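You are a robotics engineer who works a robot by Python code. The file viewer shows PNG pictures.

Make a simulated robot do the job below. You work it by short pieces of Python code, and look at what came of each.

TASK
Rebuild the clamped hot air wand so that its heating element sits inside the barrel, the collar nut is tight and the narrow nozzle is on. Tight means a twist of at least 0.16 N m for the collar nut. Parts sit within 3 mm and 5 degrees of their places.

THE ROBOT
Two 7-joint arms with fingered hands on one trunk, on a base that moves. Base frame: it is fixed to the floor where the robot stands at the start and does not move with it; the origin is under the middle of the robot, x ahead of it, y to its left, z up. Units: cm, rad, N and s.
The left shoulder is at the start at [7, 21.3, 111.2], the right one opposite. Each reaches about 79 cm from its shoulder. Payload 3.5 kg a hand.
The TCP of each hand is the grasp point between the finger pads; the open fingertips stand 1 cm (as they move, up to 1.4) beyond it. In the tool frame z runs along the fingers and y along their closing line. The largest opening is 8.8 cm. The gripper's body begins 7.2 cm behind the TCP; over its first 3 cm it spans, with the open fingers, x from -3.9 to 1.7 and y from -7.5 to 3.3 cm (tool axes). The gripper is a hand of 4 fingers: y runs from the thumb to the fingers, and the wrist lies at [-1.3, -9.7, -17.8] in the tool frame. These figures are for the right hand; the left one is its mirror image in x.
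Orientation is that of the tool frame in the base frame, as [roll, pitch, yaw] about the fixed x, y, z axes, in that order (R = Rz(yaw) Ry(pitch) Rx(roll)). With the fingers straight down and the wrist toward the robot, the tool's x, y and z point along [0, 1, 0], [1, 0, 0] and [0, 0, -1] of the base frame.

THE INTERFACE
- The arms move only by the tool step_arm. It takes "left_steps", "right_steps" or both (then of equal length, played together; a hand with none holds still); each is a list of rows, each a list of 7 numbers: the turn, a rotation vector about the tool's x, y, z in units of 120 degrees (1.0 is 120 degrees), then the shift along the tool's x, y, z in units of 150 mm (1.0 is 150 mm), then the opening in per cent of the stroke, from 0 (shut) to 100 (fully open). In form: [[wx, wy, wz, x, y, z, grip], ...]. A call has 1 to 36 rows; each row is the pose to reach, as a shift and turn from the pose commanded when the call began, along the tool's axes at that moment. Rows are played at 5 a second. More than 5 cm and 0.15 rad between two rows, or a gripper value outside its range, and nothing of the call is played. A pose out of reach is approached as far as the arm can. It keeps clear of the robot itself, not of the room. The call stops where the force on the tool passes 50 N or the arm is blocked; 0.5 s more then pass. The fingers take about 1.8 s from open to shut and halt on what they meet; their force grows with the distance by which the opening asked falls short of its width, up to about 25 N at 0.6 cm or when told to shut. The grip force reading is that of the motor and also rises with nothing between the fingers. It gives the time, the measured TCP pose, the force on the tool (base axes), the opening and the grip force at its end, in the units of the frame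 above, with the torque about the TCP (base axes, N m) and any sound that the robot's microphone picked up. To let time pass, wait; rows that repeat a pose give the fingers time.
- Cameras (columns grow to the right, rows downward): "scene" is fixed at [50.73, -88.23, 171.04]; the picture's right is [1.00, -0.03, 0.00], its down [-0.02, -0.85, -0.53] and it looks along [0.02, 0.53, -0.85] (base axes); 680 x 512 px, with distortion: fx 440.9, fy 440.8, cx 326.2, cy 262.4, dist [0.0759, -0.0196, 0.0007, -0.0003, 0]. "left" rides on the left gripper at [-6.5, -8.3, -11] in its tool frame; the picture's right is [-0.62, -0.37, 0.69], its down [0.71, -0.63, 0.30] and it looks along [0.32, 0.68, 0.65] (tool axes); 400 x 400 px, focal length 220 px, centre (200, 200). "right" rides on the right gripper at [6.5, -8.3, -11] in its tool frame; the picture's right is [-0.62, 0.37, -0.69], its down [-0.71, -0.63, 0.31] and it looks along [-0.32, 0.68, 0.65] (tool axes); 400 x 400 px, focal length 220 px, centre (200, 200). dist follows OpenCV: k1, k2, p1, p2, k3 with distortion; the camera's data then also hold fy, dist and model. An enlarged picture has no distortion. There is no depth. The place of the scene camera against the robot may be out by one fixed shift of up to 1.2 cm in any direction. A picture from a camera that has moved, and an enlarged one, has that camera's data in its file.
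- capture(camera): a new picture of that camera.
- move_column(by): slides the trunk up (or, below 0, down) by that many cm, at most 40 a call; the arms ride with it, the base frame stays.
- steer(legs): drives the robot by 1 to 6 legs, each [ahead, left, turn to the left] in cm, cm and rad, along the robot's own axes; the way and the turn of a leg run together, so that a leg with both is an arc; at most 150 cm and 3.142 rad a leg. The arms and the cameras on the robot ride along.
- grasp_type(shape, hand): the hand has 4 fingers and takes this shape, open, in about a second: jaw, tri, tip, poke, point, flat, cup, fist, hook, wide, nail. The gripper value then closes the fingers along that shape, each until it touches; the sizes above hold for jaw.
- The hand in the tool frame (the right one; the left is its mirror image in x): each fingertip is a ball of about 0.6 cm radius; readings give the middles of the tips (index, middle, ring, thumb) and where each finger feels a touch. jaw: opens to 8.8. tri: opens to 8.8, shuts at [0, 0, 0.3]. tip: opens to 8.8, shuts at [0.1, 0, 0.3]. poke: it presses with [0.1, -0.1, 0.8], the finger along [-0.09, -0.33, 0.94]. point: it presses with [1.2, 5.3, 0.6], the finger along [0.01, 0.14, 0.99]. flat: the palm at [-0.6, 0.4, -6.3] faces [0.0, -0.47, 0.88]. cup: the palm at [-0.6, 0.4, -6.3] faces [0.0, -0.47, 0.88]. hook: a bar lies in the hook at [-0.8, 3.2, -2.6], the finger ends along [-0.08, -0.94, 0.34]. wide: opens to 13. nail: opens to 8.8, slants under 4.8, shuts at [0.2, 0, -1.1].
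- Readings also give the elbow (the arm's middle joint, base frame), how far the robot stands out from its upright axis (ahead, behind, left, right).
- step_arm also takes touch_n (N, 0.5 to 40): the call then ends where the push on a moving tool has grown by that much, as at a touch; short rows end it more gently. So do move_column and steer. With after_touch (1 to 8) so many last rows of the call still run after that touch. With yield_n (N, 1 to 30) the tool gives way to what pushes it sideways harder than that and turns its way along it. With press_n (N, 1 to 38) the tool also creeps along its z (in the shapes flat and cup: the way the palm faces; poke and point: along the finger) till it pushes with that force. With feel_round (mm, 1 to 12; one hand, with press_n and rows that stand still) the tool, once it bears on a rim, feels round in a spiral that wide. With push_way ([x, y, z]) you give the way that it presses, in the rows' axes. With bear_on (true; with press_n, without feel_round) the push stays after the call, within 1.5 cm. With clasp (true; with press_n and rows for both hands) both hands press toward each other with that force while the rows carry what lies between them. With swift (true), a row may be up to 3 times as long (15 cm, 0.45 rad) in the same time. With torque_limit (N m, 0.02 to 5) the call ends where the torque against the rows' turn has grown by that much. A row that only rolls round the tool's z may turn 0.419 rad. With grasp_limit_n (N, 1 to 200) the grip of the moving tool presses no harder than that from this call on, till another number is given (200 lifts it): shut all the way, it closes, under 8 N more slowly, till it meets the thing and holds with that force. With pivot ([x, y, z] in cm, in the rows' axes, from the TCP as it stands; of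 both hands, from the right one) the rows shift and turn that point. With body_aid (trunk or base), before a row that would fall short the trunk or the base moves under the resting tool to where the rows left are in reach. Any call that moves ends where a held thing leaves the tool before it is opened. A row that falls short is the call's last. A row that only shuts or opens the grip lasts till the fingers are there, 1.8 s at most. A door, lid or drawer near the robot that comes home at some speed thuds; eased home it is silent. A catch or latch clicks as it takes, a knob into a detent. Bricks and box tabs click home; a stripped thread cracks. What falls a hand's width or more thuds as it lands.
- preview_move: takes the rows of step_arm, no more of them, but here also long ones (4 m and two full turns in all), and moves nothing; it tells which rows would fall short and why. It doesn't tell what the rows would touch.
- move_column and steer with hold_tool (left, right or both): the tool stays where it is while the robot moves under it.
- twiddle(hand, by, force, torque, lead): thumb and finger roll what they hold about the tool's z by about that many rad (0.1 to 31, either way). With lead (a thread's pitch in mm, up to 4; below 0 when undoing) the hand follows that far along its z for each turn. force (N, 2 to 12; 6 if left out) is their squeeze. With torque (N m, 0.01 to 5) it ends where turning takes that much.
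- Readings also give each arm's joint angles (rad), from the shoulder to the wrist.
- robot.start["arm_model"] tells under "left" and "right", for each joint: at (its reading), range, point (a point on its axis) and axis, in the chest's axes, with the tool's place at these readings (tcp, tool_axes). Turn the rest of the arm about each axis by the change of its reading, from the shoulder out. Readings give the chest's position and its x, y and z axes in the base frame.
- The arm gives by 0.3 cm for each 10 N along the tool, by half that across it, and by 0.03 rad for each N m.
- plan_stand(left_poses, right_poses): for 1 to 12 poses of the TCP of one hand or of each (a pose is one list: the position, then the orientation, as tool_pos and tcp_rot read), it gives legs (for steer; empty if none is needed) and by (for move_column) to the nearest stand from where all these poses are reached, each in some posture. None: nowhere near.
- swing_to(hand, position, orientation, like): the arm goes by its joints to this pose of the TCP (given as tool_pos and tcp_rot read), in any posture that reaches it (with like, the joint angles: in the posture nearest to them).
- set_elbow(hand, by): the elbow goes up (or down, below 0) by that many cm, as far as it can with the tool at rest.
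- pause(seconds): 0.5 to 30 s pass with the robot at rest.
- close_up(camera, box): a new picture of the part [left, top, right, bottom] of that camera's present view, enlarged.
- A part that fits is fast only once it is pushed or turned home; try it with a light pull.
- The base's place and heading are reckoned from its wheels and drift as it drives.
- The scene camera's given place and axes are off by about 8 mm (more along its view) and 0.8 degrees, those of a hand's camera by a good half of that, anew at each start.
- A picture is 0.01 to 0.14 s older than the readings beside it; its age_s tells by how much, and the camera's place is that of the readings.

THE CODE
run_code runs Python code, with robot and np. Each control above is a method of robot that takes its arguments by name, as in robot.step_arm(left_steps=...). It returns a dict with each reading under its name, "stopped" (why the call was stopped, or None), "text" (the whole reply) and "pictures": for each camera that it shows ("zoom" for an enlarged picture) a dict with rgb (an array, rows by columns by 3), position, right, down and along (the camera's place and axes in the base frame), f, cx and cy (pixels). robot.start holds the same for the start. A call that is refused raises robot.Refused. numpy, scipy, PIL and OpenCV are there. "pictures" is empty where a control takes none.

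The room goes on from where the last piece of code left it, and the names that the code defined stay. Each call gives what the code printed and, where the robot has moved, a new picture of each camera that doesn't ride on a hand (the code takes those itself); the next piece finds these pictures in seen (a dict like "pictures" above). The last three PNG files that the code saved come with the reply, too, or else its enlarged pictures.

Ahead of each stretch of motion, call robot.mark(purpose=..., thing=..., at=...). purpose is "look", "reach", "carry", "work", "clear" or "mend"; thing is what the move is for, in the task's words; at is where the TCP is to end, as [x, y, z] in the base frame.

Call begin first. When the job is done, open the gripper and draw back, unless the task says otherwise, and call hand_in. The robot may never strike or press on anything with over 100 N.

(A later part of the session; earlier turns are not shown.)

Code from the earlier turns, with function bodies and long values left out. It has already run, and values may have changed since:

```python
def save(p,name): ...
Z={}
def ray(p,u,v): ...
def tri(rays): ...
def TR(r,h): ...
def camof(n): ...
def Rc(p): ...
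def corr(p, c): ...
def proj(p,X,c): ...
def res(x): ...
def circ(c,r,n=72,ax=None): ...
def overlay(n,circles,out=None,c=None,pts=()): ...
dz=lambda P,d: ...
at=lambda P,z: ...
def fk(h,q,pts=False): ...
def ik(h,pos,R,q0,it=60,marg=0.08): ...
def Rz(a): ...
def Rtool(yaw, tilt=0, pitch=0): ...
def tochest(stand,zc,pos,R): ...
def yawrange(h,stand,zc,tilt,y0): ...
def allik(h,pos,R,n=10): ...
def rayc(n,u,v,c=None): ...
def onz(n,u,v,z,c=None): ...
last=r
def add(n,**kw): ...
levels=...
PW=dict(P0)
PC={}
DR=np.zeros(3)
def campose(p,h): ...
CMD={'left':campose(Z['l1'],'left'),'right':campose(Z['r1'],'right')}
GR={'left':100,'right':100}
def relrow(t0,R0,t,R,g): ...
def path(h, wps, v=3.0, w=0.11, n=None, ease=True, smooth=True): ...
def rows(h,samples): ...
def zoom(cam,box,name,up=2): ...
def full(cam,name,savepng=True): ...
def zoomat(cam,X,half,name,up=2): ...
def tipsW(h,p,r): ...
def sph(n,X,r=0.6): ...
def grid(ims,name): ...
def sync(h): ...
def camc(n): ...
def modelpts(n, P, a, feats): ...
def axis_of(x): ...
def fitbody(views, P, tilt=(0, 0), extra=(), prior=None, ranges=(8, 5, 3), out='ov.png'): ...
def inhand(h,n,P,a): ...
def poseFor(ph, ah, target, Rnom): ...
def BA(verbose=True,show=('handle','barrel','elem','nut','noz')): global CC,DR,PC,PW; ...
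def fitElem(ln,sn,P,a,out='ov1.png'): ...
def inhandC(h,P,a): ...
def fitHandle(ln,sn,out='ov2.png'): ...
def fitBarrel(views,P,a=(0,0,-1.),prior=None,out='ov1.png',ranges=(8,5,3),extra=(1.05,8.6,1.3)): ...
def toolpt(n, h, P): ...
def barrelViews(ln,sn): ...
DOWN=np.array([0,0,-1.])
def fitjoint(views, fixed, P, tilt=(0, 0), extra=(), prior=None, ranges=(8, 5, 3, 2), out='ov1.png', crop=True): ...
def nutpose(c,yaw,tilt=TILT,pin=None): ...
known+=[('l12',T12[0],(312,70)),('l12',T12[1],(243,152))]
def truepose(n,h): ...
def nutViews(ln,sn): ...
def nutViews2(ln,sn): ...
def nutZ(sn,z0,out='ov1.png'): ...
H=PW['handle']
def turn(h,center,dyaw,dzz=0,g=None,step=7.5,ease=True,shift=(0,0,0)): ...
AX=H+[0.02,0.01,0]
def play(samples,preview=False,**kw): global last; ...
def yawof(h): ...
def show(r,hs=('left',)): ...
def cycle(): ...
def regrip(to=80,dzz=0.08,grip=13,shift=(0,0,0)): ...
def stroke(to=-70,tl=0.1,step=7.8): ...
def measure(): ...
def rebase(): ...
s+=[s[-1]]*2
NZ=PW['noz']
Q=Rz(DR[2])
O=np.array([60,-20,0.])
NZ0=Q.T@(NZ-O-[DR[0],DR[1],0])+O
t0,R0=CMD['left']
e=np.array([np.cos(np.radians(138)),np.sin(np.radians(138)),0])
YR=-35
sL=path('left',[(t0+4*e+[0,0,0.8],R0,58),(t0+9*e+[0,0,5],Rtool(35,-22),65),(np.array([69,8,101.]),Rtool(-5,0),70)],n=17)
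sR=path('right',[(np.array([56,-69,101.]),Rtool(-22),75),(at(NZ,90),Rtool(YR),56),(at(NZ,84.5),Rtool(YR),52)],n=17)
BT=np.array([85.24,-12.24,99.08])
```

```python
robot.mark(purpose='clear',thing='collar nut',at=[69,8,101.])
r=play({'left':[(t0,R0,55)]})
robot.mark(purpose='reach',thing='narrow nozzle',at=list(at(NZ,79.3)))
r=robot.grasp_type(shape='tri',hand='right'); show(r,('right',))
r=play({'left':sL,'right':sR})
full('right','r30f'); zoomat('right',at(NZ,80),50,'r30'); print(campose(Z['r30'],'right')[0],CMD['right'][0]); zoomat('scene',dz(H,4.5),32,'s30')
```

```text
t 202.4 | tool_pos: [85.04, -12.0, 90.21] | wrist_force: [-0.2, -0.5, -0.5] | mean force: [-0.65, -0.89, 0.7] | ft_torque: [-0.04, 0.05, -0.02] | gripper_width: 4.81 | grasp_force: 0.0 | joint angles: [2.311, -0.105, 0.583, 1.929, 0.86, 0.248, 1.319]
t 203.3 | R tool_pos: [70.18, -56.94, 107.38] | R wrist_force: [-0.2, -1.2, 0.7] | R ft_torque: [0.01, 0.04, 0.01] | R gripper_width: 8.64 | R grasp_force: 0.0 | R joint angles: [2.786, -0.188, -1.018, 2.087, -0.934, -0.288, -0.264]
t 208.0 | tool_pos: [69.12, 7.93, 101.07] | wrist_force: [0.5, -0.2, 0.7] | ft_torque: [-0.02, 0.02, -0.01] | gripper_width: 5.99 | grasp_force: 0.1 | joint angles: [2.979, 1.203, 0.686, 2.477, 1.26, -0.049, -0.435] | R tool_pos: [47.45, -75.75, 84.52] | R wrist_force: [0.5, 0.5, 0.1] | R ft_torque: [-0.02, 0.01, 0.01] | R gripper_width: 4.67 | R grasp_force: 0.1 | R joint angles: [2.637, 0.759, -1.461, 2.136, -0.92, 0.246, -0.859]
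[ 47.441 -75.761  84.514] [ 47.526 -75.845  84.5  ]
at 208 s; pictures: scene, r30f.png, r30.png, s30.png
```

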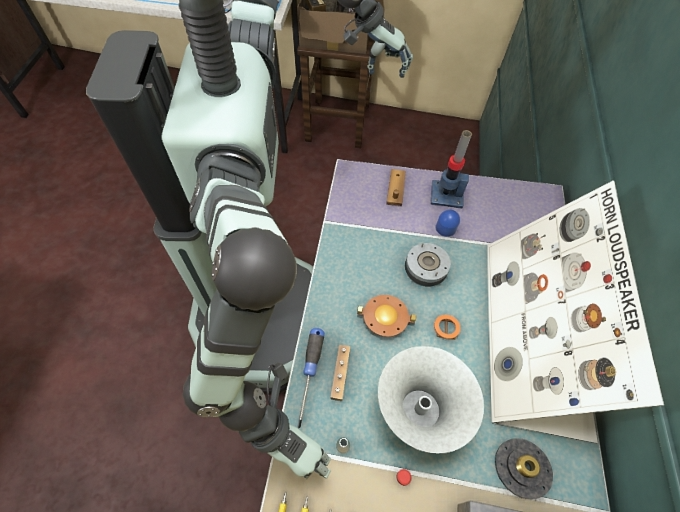

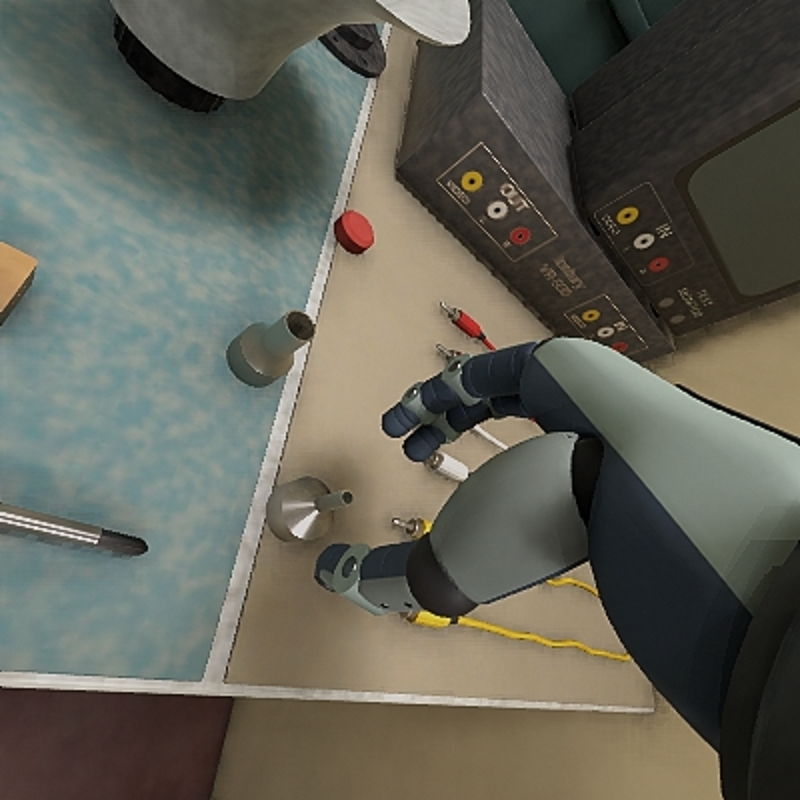

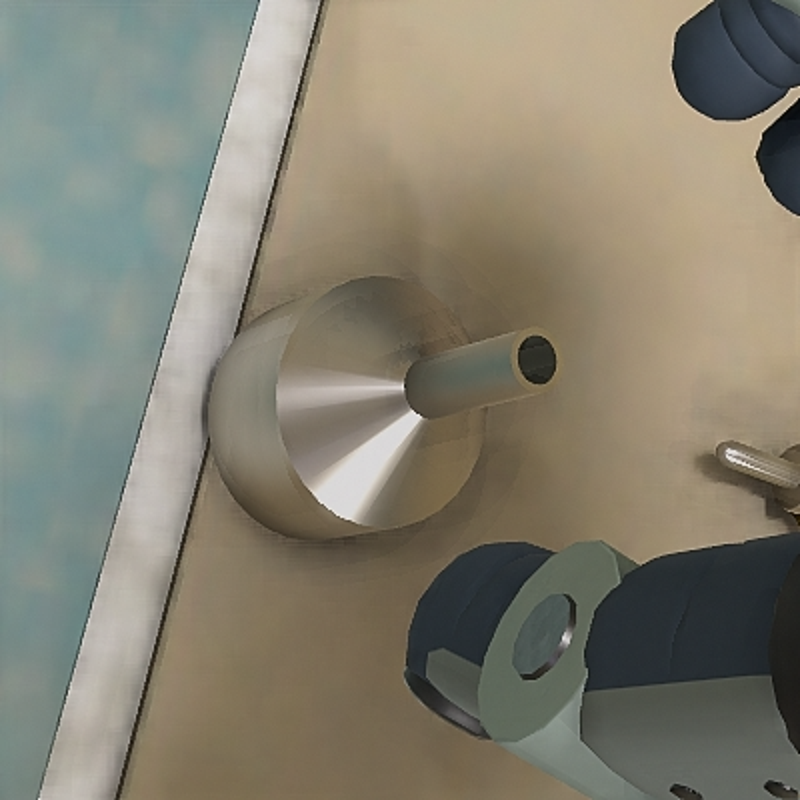

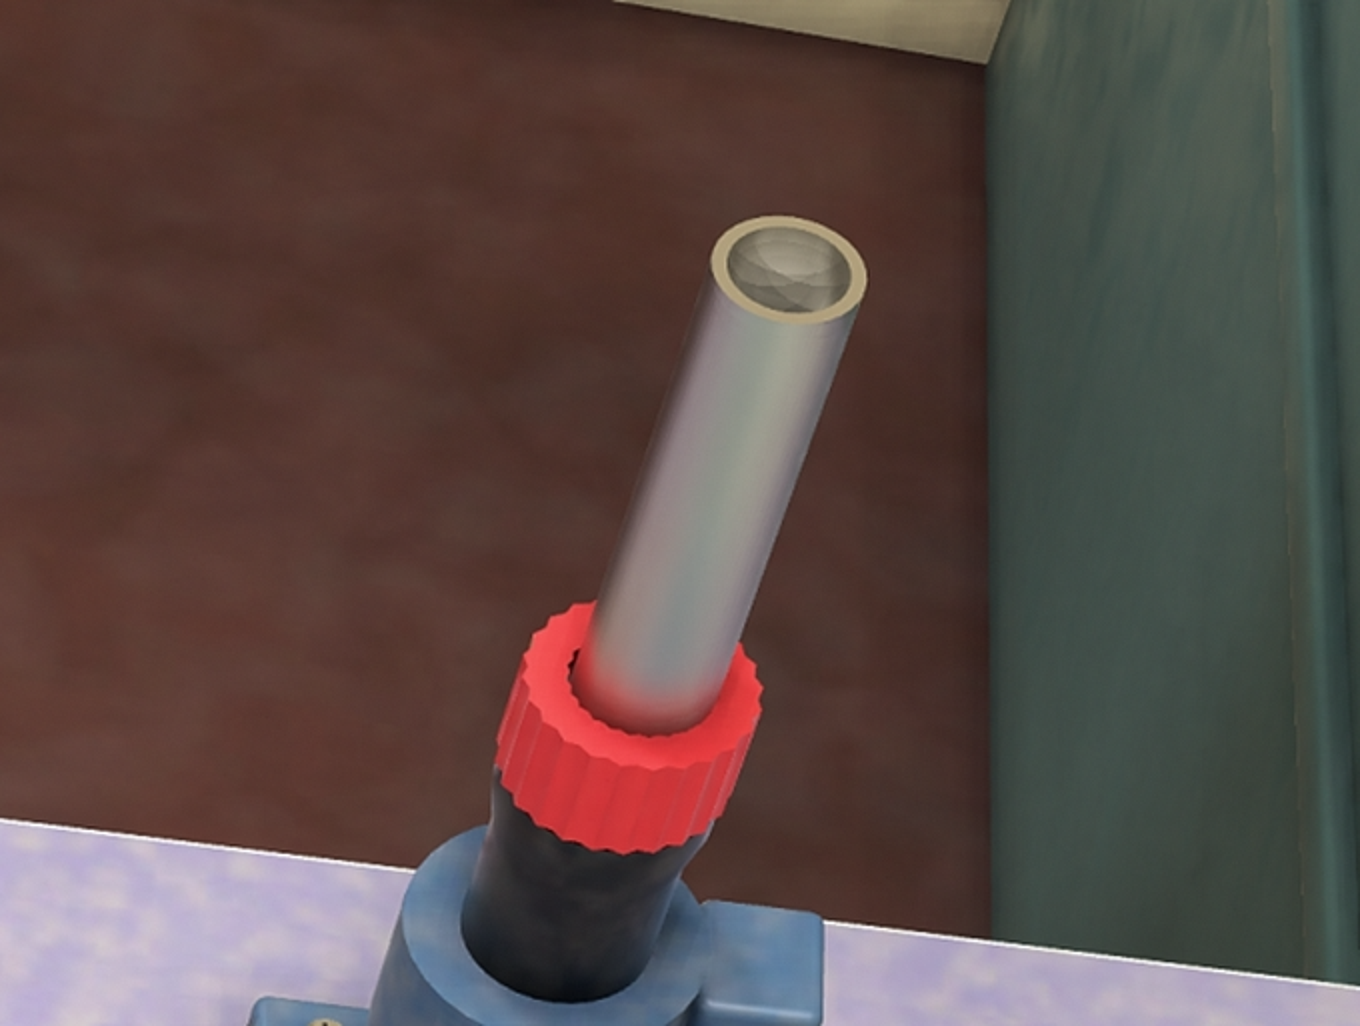

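```python
add('r30',noz=(537,359)); add('r30f',wide=(300,326),matC=(203,680),matD=(225,682)); add('sz',noz=(668,537),wide=(1253,289),matC=(184,317),matD=(166,389))
add('r_noz2',matC=(67,728),matD=(91,761),noz=(448,467))
T30=tipsW('right',Z['r30'],last); known.append(('r30',T30[0],(733,60)))
levels[0]=['tcornerNL','tcornerFL','matA','matB','matC','matD']
BA(show=('handle','noz','matC','btop')); print(PC[('right',Z['r30']['pose'])])
NZ=PW['noz']; H=PW['handle']
Pz,az,ex=fitbody({'r30':lambda e:[('c',0,e[0],'full'),('c',e[2],e[1],(-130,130)),('c',e[3],e[1],(-80,80))],'sz':lambda e:[('c',0,e[0],'full'),('c',e[2],e[1],(100,260)),('c',e[3],e[1],(-60,60))]},NZ,(0,0),[0.32,1.3,2.6,4.0],prior=[1,1,1,.002,.002,1,1,1,1],ranges=(6,4,2))
print(truepose('r30','right')[0],CMD['right'][0])
```

```text
cost 65.25717784725829 drift [-0.394  0.006 -0.001]
[[-0.01   0.002  0.009  0.163  0.248  1.09 ]
 [ 0.004  0.001 -0.004 -0.035 -0.297 -0.383]
 [ 0.001  0.004 -0.001  0.123  0.573  0.438]]
handle [ 85.098 -12.26   90.333] [0.056 0.044 0.061]
noz [ 47.574 -75.965  82.109] [0.085 0.098 0.083]
matC [ 41.596 -72.728  78.021] [0.087 0.099 0.089]
btop [ 85.263 -12.209  99.065] [0.06  0.057 0.068]
big: [('elem', 'l_rack', [-4.4, -0.0]), ('tip', 's_rhand', [-5.5, -8.6]), ('tip', 's_lhand', [5.2, -9.4]), ('tip', 'r_q2', [3.1, -5.4]), ('tip', 's1_lhand', [8.8, -0.3]), ('tip', 's2', [7.8, 0.4]), ('tip', 'l2_bh', [5.1, 7.5]), ('tip', 'l2_bh', [5.4, 4.3]), ('tip', 'r30', [3.3, 6.7])]
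[-0.    -0.     0.    -0.013 -0.003 -0.046]
P [ 47.565 -75.954  82.004] tilt deg [-0.069  0.23 ] extra [0.322 1.305 2.502 3.898] median res px 0.18485330881768064
[ 47.422 -75.717  84.531] [ 47.526 -75.845  84.5  ]
at 208 s; pictures: ov.png
```

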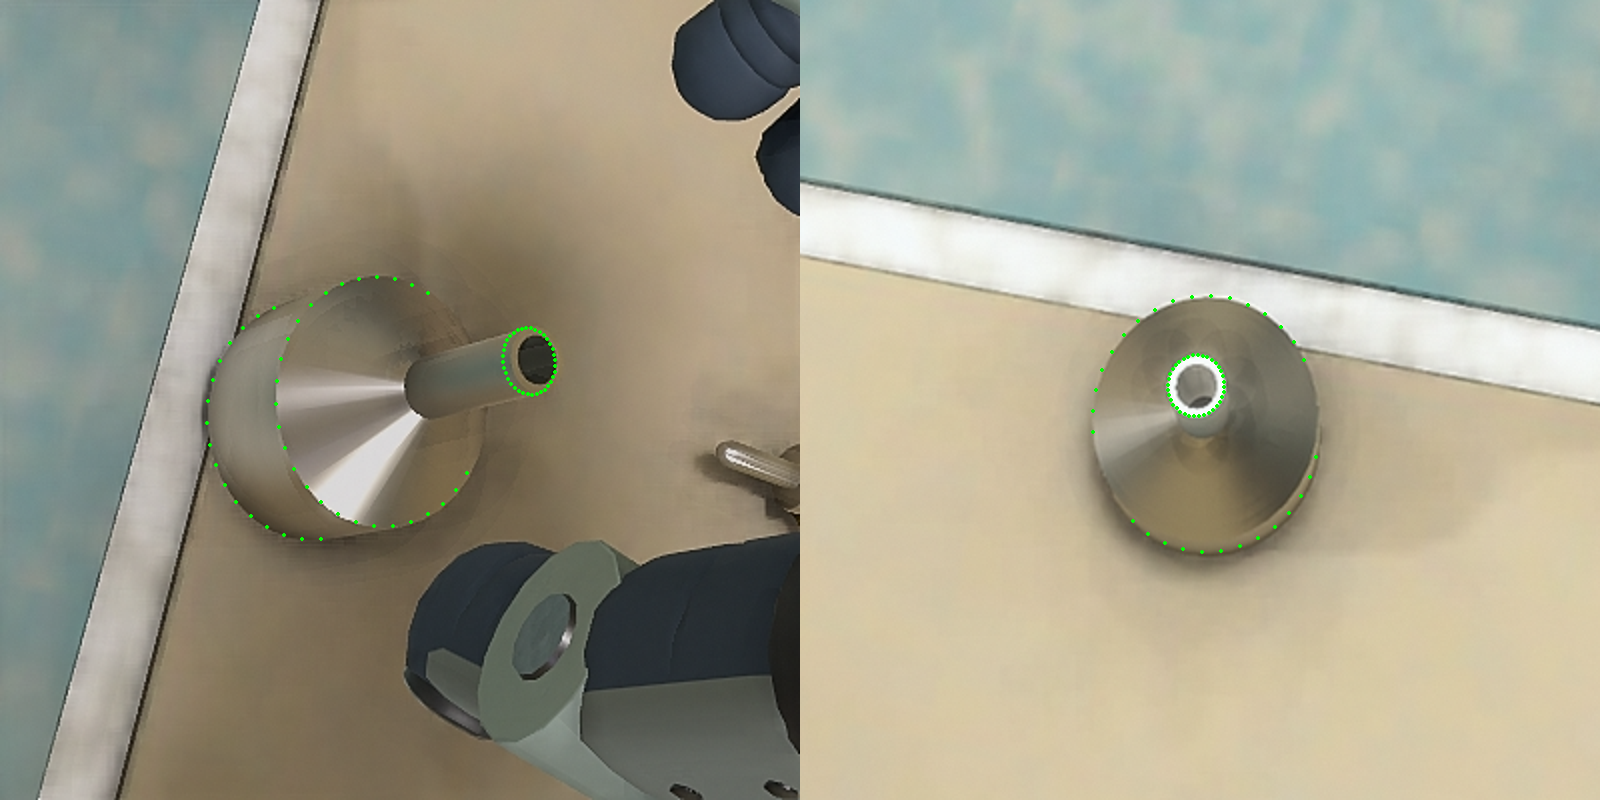

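```python
CMD['right']=(truepose('r30','right')[0],CMD['right'][1])
RZ=Rtool(YR); tZ=at(NZ,79.27)+RZ@[0,0.05,0]
s=path('right',[(dz(tZ,3.0),RZ,48),(tZ,RZ,42)],v=1.4)
r=play({'right':s})
r=play({'right':[(tZ,RZ,0)]*3},grasp_limit_n=14)
zoomat('right',at(NZ,80),60,'r31'); print(campose(Z['r31'],'right')[0])
```

```text
t 209.5 | R tool_pos: [47.68, -75.95, 79.39] | R wrist_force: [0.3, 0.7, -0.4] | R ft_torque: [0.02, 0.0, 0.0] | R gripper_width: 3.7 | R grasp_force: 0.1 | R joint angles: [2.588, 0.922, -1.335, 2.051, -0.855, 0.335, -0.892]
t 211.2 | R tool_pos: [47.65, -75.99, 79.35] | R wrist_force: [-0.3, -0.3, 0.4] | R mean force: [0.08, -0.09, 0.12] | R ft_torque: [0.02, -0.03, 0.04] | R gripper_width: 1.88 | R grasp_force: 10.4 | R touch: [[0.5, 1.15, 0.41], [-0.51, 1.23, 0.28], -, [0.02, -1.29, 0.2]] | R joint angles: [2.588, 0.923, -1.335, 2.049, -0.855, 0.335, -0.892]
[ 47.629 -76.155  79.369]
at 211 s; pictures: scene, r31.png
```

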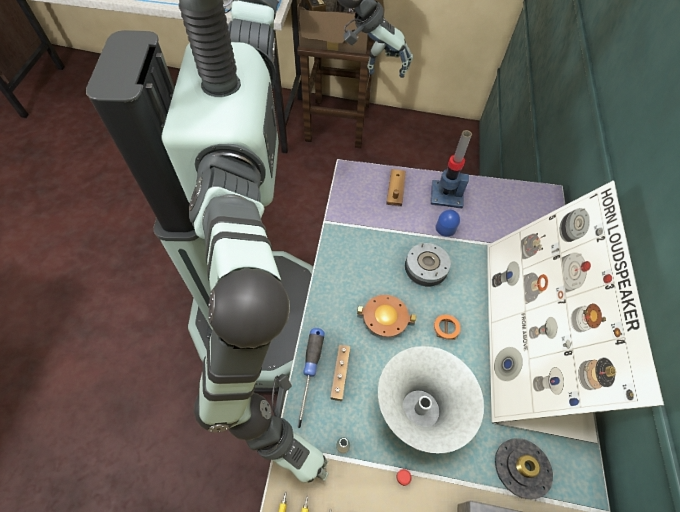

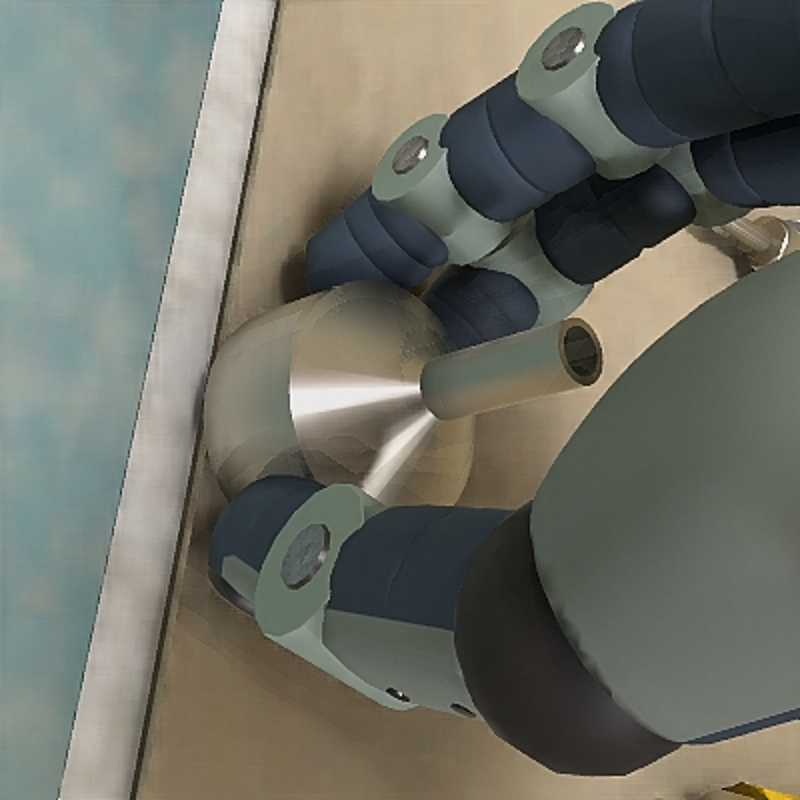

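```python
BT=PW['btop'].copy(); YW=27
tW=dz(BT,1.25+0.8)
robot.mark(purpose='carry',thing='narrow nozzle',at=list(dz(BT,0.1)))
s=path('right',[(dz(tZ,5),RZ,0),(at(tZ,91)+[1,0.3,0],RZ,0),(np.array([57,-72.5,99]),Rtool(-26),0),(np.array([68,-64,102.5]),Rtool(-16),0),(np.array([77,-53,104]),Rtool(-5),0),(np.array([84,-30,104.5]),Rtool(YW-8),0),(dz(tW,2.6)+[0,-3,0],Rtool(YW),0),(dz(tW,1.5),Rtool(YW),0),(tW,Rtool(YW),0)],v=4.1)
d=np.diff(np.array([CMD['right'][0]]+[q[0] for q in s]),axis=0); print(len(s),np.linalg.norm(d,axis=1).round(1))
pv=robot.preview_move(right_steps=rows('right',s)); print(pv['text'])
if pv['text'].startswith('every row'):
    r=play({'right':s})
    zoomat('right',dz(BT,-0.5),80,'r32'); print(campose(Z['r32'],'right')[0],CMD['right'][0]); zoomat('scene',dz(BT,-1),36,'s32'); zoomat('left',dz(BT,-1.5),70,'l32')
```

```text
32 [1.5 1.8 2.1 2.3 2.5 2.6 2.9 3.1 3.2 3.3 3.5 3.6 3.7 3.7 3.8 3.8 3.8 3.7 3.8 3.7 3.6 3.5 3.4 3.3 3.1 3.  2.8 2.5 2.3 1.9 1.6 1.3]
every row is in reach
right fingertips at the last pose, as now bent (base frame): [[86.2, -10.9, 100.8], [86.9, -12.1, 100.9], [85.6, -14.3, 106.3], [83.7, -12.9, 101.0]]
t 218.7 | R tool_pos: [85.1, -12.22, 100.95] | R wrist_force: [0.1, -0.2, 0.3] | R ft_torque: [0.0, 0.02, 0.03] | R gripper_width: 1.97 | R grasp_force: 10.1 | R touch: [[0.64, 1.14, 0.34], [-0.62, 1.15, 0.28], -, [-0.04, -1.21, 0.24]] | R joint angles: [2.496, -0.257, 0.56, 1.452, 0.176, -0.356, -0.098]
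[ 85.162 -12.254 100.968] [ 85.263 -12.209 101.115]
at 219 s; pictures: scene, r32.png, s32.png, l32.png
```

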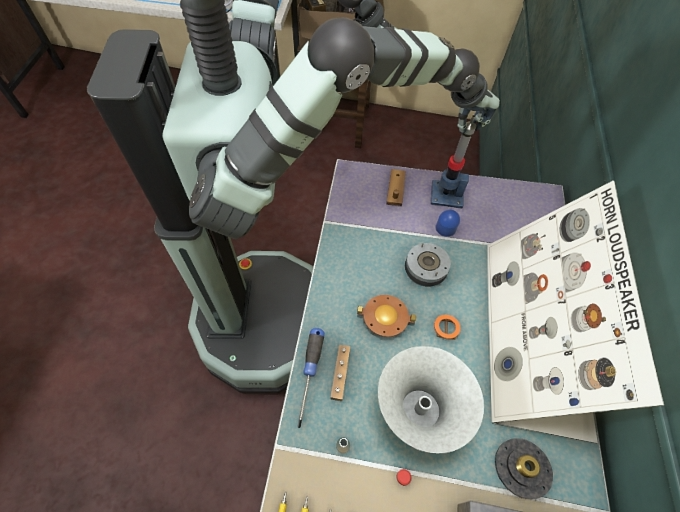

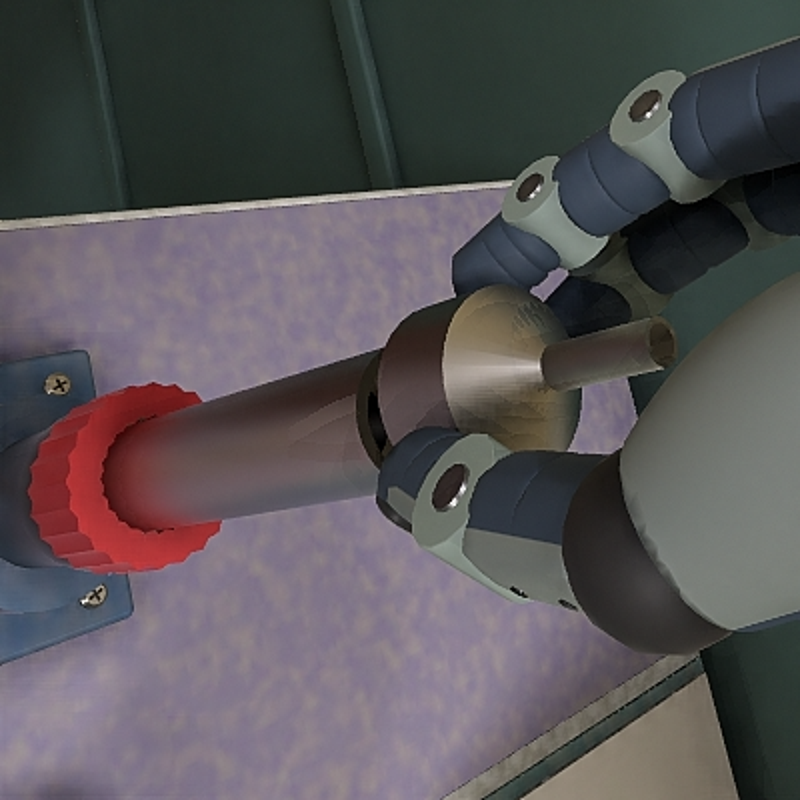

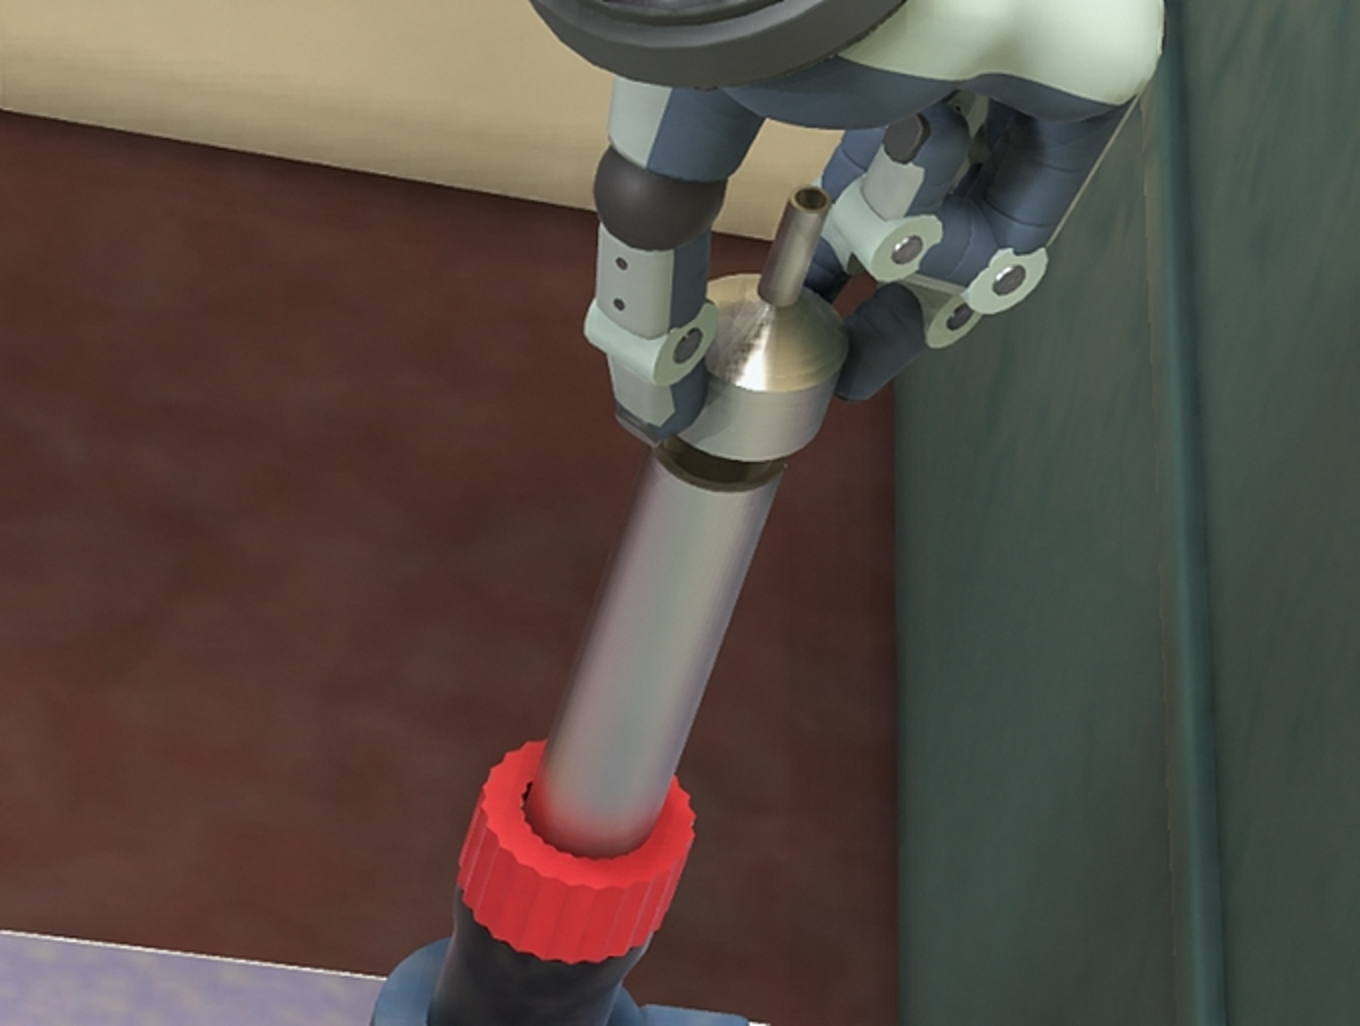

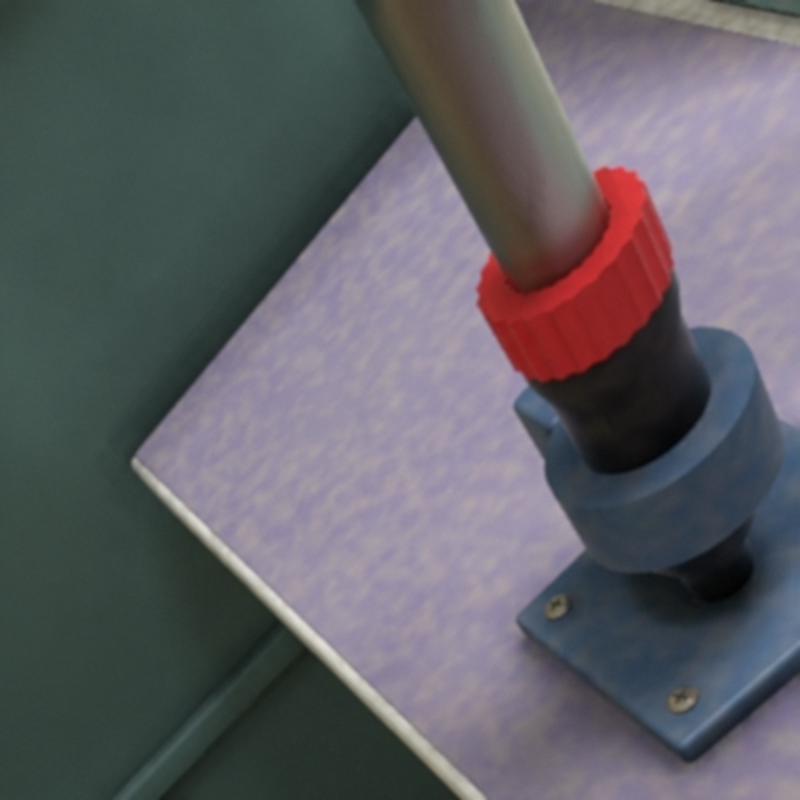

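```python
add('r32',scr2=(97,595),scr4=(59,385)); add('l15',scr4=(402,618)); add('l32',scr4=(556,605),scr3=(681,698),tcornerFL=(132,462))
levels[2]=['scr1','scr2','scr3','scr4']
BA(show=('handle','btop')); print(PC[('right',Z['r32']['pose'])]); H=PW['handle']
# barrel as the scene camera sees it
Pb,ab,_=fitbody({'s30':lambda e:[('c',0,1.065,'full'),('c',0,0.865,'full'),('s',0.5,7,1.065)]},at(PW['btop'],H[2]+8.76),(0,0),[],prior=[1,1,0.001,0.01,0.003],ranges=(6,4,2),out=None)
top=tri([rayc('r32',661,344,camc('r32')),rayc('s32',812,198)]); print(top)
V={'r32':lambda e:[('c',0,0.32,'full'),('s',0.2,1.5,0.32),('c',e[0],1.305,(-20,110)),('c',e[0],1.305,(-130,-20)),('c',e[1],1.305,(-90,90))],
   's32':lambda e:[('c',0,0.32,'full'),('s',0.2,1.5,0.32),('c',e[0],1.305,(-110,110)),('c',e[1],1.305,(-85,85))]}
F={'r32':[(Pb,DOWN,[('s',1.0,7,1.065),('c',0,1.065,(-50,50))]),(dz(H,0.655),DOWN,[('c',0,1.745,(-110,110))])],
   's32':[(Pb,DOWN,[('s',0.5,7,1.065),('c',0,1.065,(-70,70))])]}
Pz,az,ex=fitjoint(V,F,top[0],(0,0),[2.6,4.0],ranges=(6,4,3,2))
print('barrel',Pb,'nozzle bottom rel',Pz+az*ex[1]-Pb,'top rel',Pz-Pb, truepose('r32','right')[0])
```

```text
cost 68.01263910953197 drift [-0.41  -0.029 -0.001]
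[[-0.01   0.002  0.008  0.179  0.285  1.101]
 [ 0.005  0.001 -0.004 -0.038 -0.291 -0.339]
 [ 0.001  0.003 -0.001  0.14   0.564  0.427]]
handle [ 85.077 -12.281  90.354] [0.054 0.041 0.059]
btop [ 85.238 -12.23   99.083] [0.059 0.055 0.067]
big: [('elem', 'l_rack', [-4.4, 0.0]), ('tip', 's_rhand', [-6.7, -9.3]), ('tip', 's_lhand', [5.5, -9.9]), ('tip', 'r_q2', [3.0, -4.4]), ('tip', 's1_lhand', [9.8, -0.8]), ('tip', 's1_lhand', [2.4, 4.0]), ('tip', 's2', [8.7, -0.5]), ('tip', 'l2_bh', [4.8, 7.9]), ('tip', 'l2_bh', [5.2, 4.6]), ('tip', 'r30', [2.8, 8.2])]
[ 0.001  0.001  0.     0.015 -0.048  0.031]
P [ 85.143 -12.262  99.114] tilt deg [0.313 0.154] extra [] median res px 0.21701341717540734
(array([ 85.252, -12.208, 103.895]), [0.06, 0.06])
P [ 85.321 -12.141 103.832] tilt deg [-0.998 -0.01 ] extra [2.564 3.961] cam [-0.     0.    -0.001  0.041 -0.135  0.065] cost 24.7
barrel [ 85.143 -12.262  99.114] nozzle bottom rel [0.11  0.12  0.757] top rel [0.179 0.121 4.718] [ 85.272 -12.15  101.   ]
at 219 s; pictures: ov1.png
```

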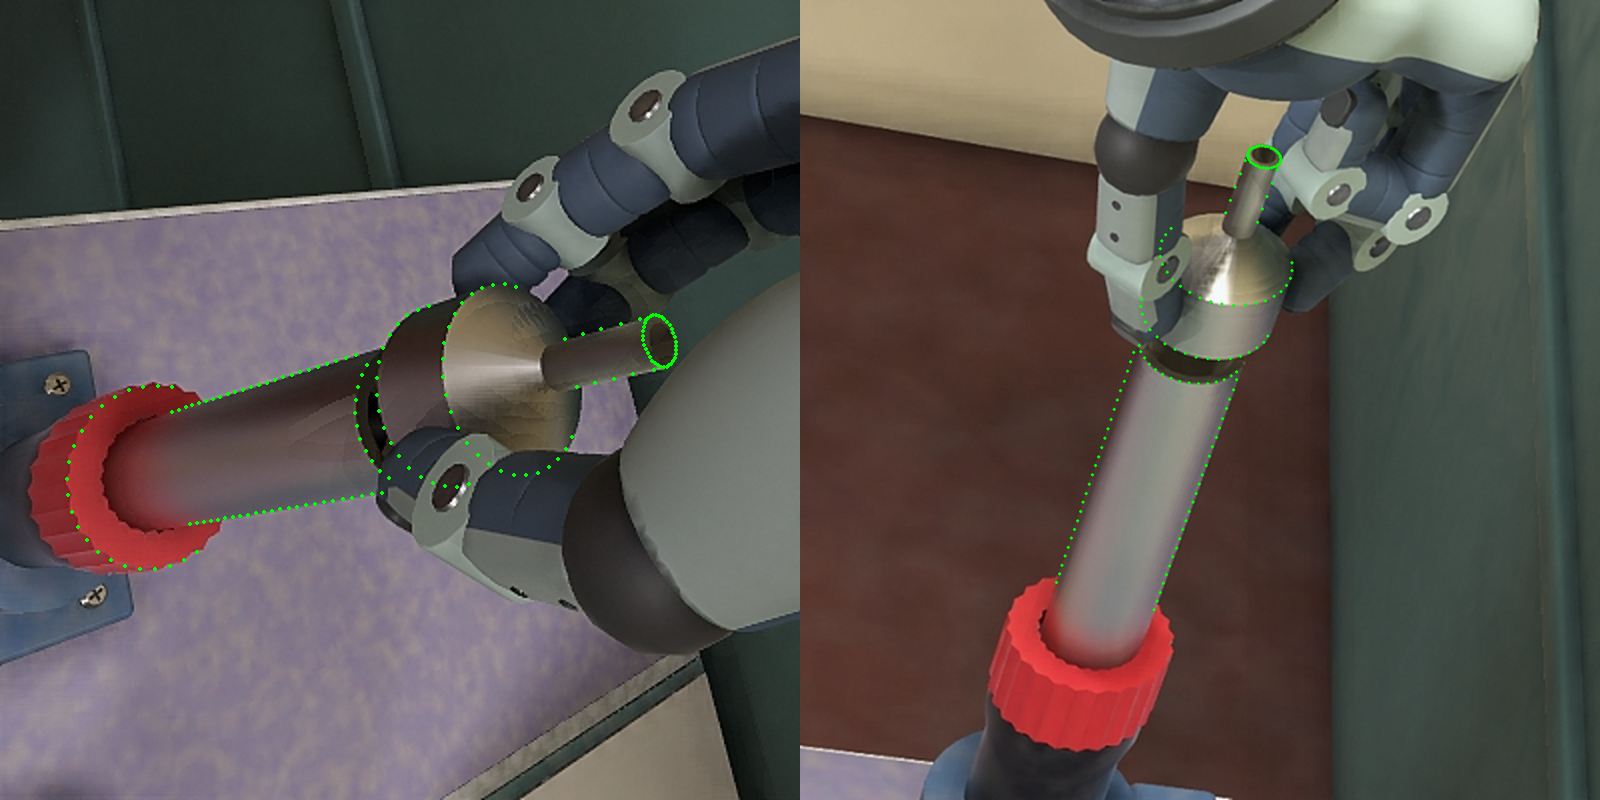

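```python
BTa=Pb.copy()
pz,azh=inhandC('right',Pz+az*ex[1],az)
tH,RW=poseFor(pz,azh,BTa,CMD['right'][1]); print(tH,CMD['right'][0])
s=[(dz(tH,d),RW,0) for d in (0.55,0.35,0.15,0.0,-0.2,-0.4,-0.6,-0.8,-1.0,-1.2,-1.4,-1.6,-1.8)]
r=play({'right':s},touch_n=6)
zoomat('right',dz(BT,-0.5),80,'r33'); print(campose(Z['r33'],'right')[0],CMD['right'][0]); zoomat('scene',dz(BT,-1),36,'s33')
```

```text
[ 85.132 -12.329 100.358] [ 85.263 -12.209 101.115]
t 221.8 | R tool_pos: [85.2, -12.32, 99.42] | R wrist_force: [0.1, 0.0, 1.3] | R ft_torque: [0.02, 0.0, 0.03] | R gripper_width: 1.83 | R grasp_force: 14.0 | R touch: [[0.56, 1.02, 0.28], [-0.57, 1.26, 0.43], -, [-0.09, -1.34, 0.19]] | R joint angles: [2.466, -0.244, 0.576, 1.496, 0.199, -0.267, -0.12] | stopped in row 13 (right hand): the force on the tool changed by as much as was asked; the commanded pose now lies on the row's line, as far along as the tool got
[ 85.1   -12.337  99.32 ] [ 85.2  -12.32  99.42]
at 222 s; pictures: scene, r33.png, s33.png
```

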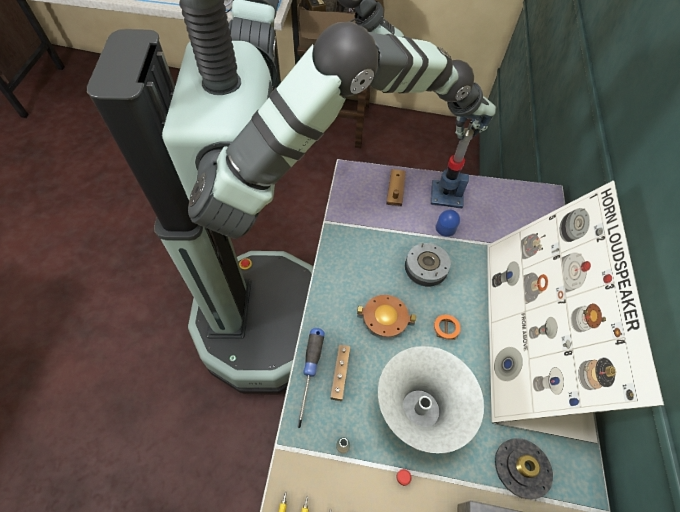

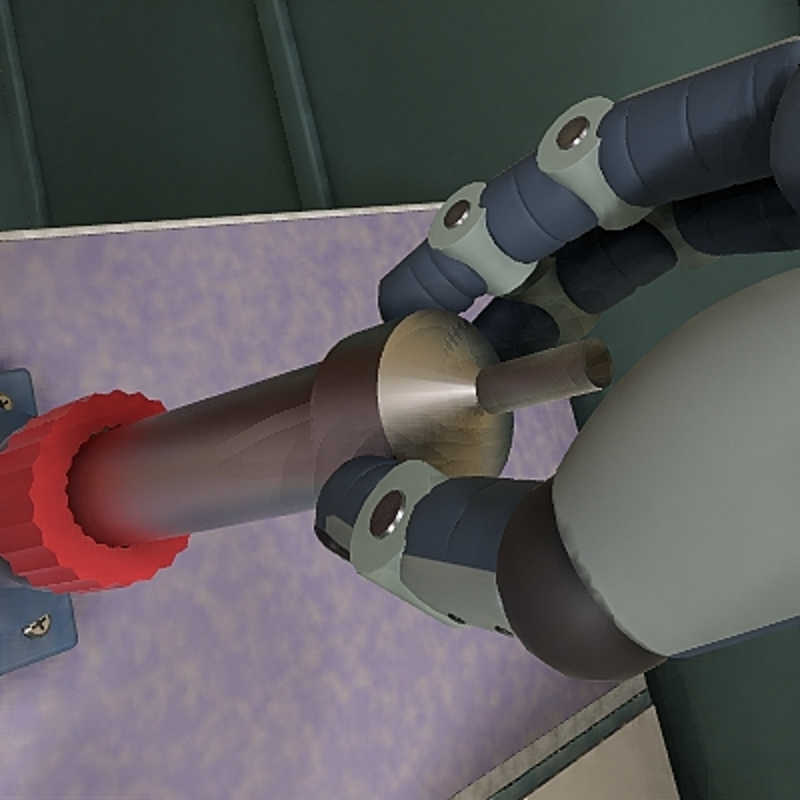

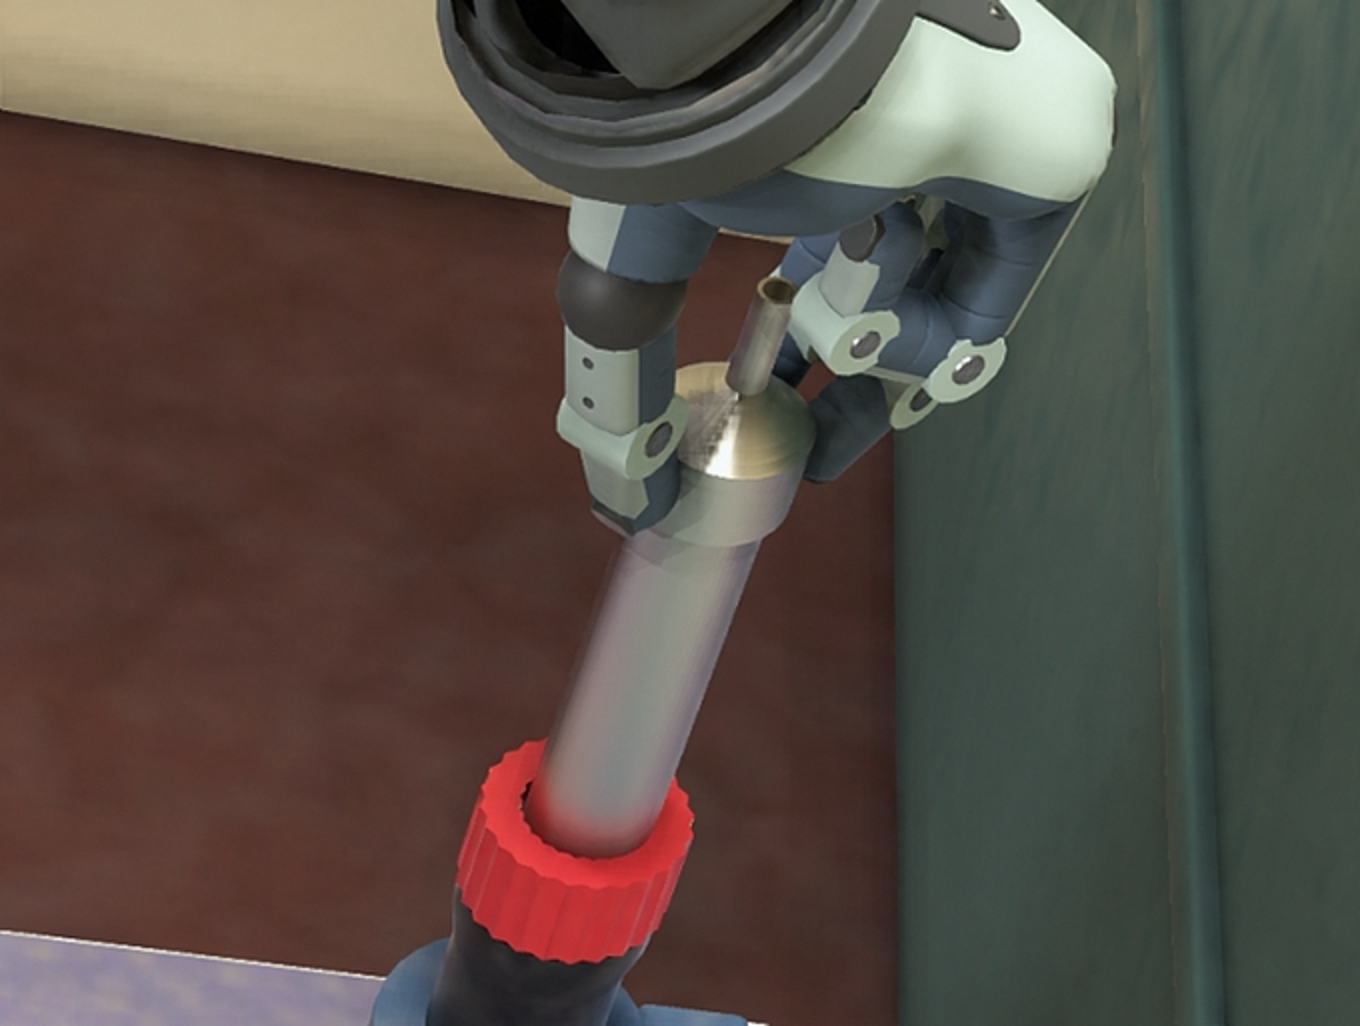

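```python
def fitNoz(rn,sn,P0_):
    V2={rn:V['r32'],sn:V['s32']}
    F2={rn:[(BTa,DOWN,[('s',3.0,7,1.065)]),(dz(H,0.655),DOWN,[('c',0,1.745,(-110,110))])],sn:[(BTa,DOWN,[('s',2.5,7,1.065)])]}
    P,a,e_=fitjoint(V2,F2,P0_,(0,0),[2.564,3.961],prior=[1,1,1,.2,.2,.01,.01],ranges=(6,4,3,2))
    print('nozzle bottom rel barrel top',P+a*e_[1]-BTa,'top',P-BTa); return P
Pz=fitNoz('r33','s33',tri([rayc('r33',596,364),rayc('s33',777,290)])[0])
CMD['right']=(at(tH,99.42),RW)
robot.mark(purpose='work',thing='narrow nozzle',at=list(at(tH,99.1)))
t0=CMD['right'][0]
r=play({'right':[(dz(t0,-d),RW,0) for d in (0.12,0.24,0.36,0.48,0.58,0.66,0.74,0.82,0.9)]},touch_n=13,grasp_limit_n=22)
zoomat('right',dz(BT,-0.5),80,'r34'); print(campose(Z['r34'],'right')[0],CMD['right'][0]); zoomat('scene',dz(BT,-1),36,'s34')
Pz=fitNoz('r34','s34',dz(Pz,-0.1))
```

```text
P [ 85.239 -12.29  102.225] tilt deg [-0.806 -0.215] extra [2.569 3.967] cam [-0.     0.    -0.001  0.039 -0.093  0.107] cost 30.7
nozzle bottom rel barrel top [ 0.04  -0.043 -0.856] top [ 0.096 -0.028  3.11 ]
t 223.9 | R tool_pos: [85.07, -12.22, 99.04] | R wrist_force: [-0.2, -0.2, 12.9] | R ft_torque: [0.01, 0.0, 0.02] | R gripper_width: 1.64 | R grasp_force: 21.9 | R touch: [[0.59, 1.05, 0.28], [-0.6, 1.18, 0.47], -, [0.12, -1.25, 0.18]] | R joint angles: [2.459, -0.25, 0.572, 1.497, 0.201, -0.255, -0.119]
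[ 84.996 -12.352  99.142] [ 85.132 -12.329  98.52 ]
P [ 85.233 -12.228 102.083] tilt deg [-1.341 -0.657] extra [2.573 3.967] cam [ 0.    -0.    -0.001  0.03  -0.101  0.165] cost 25.4
nozzle bottom rel barrel top [-0.002 -0.011 -0.998] top [0.091 0.034 2.968]
at 224 s; pictures: scene, r34.png, s34.png, ov1.png
```

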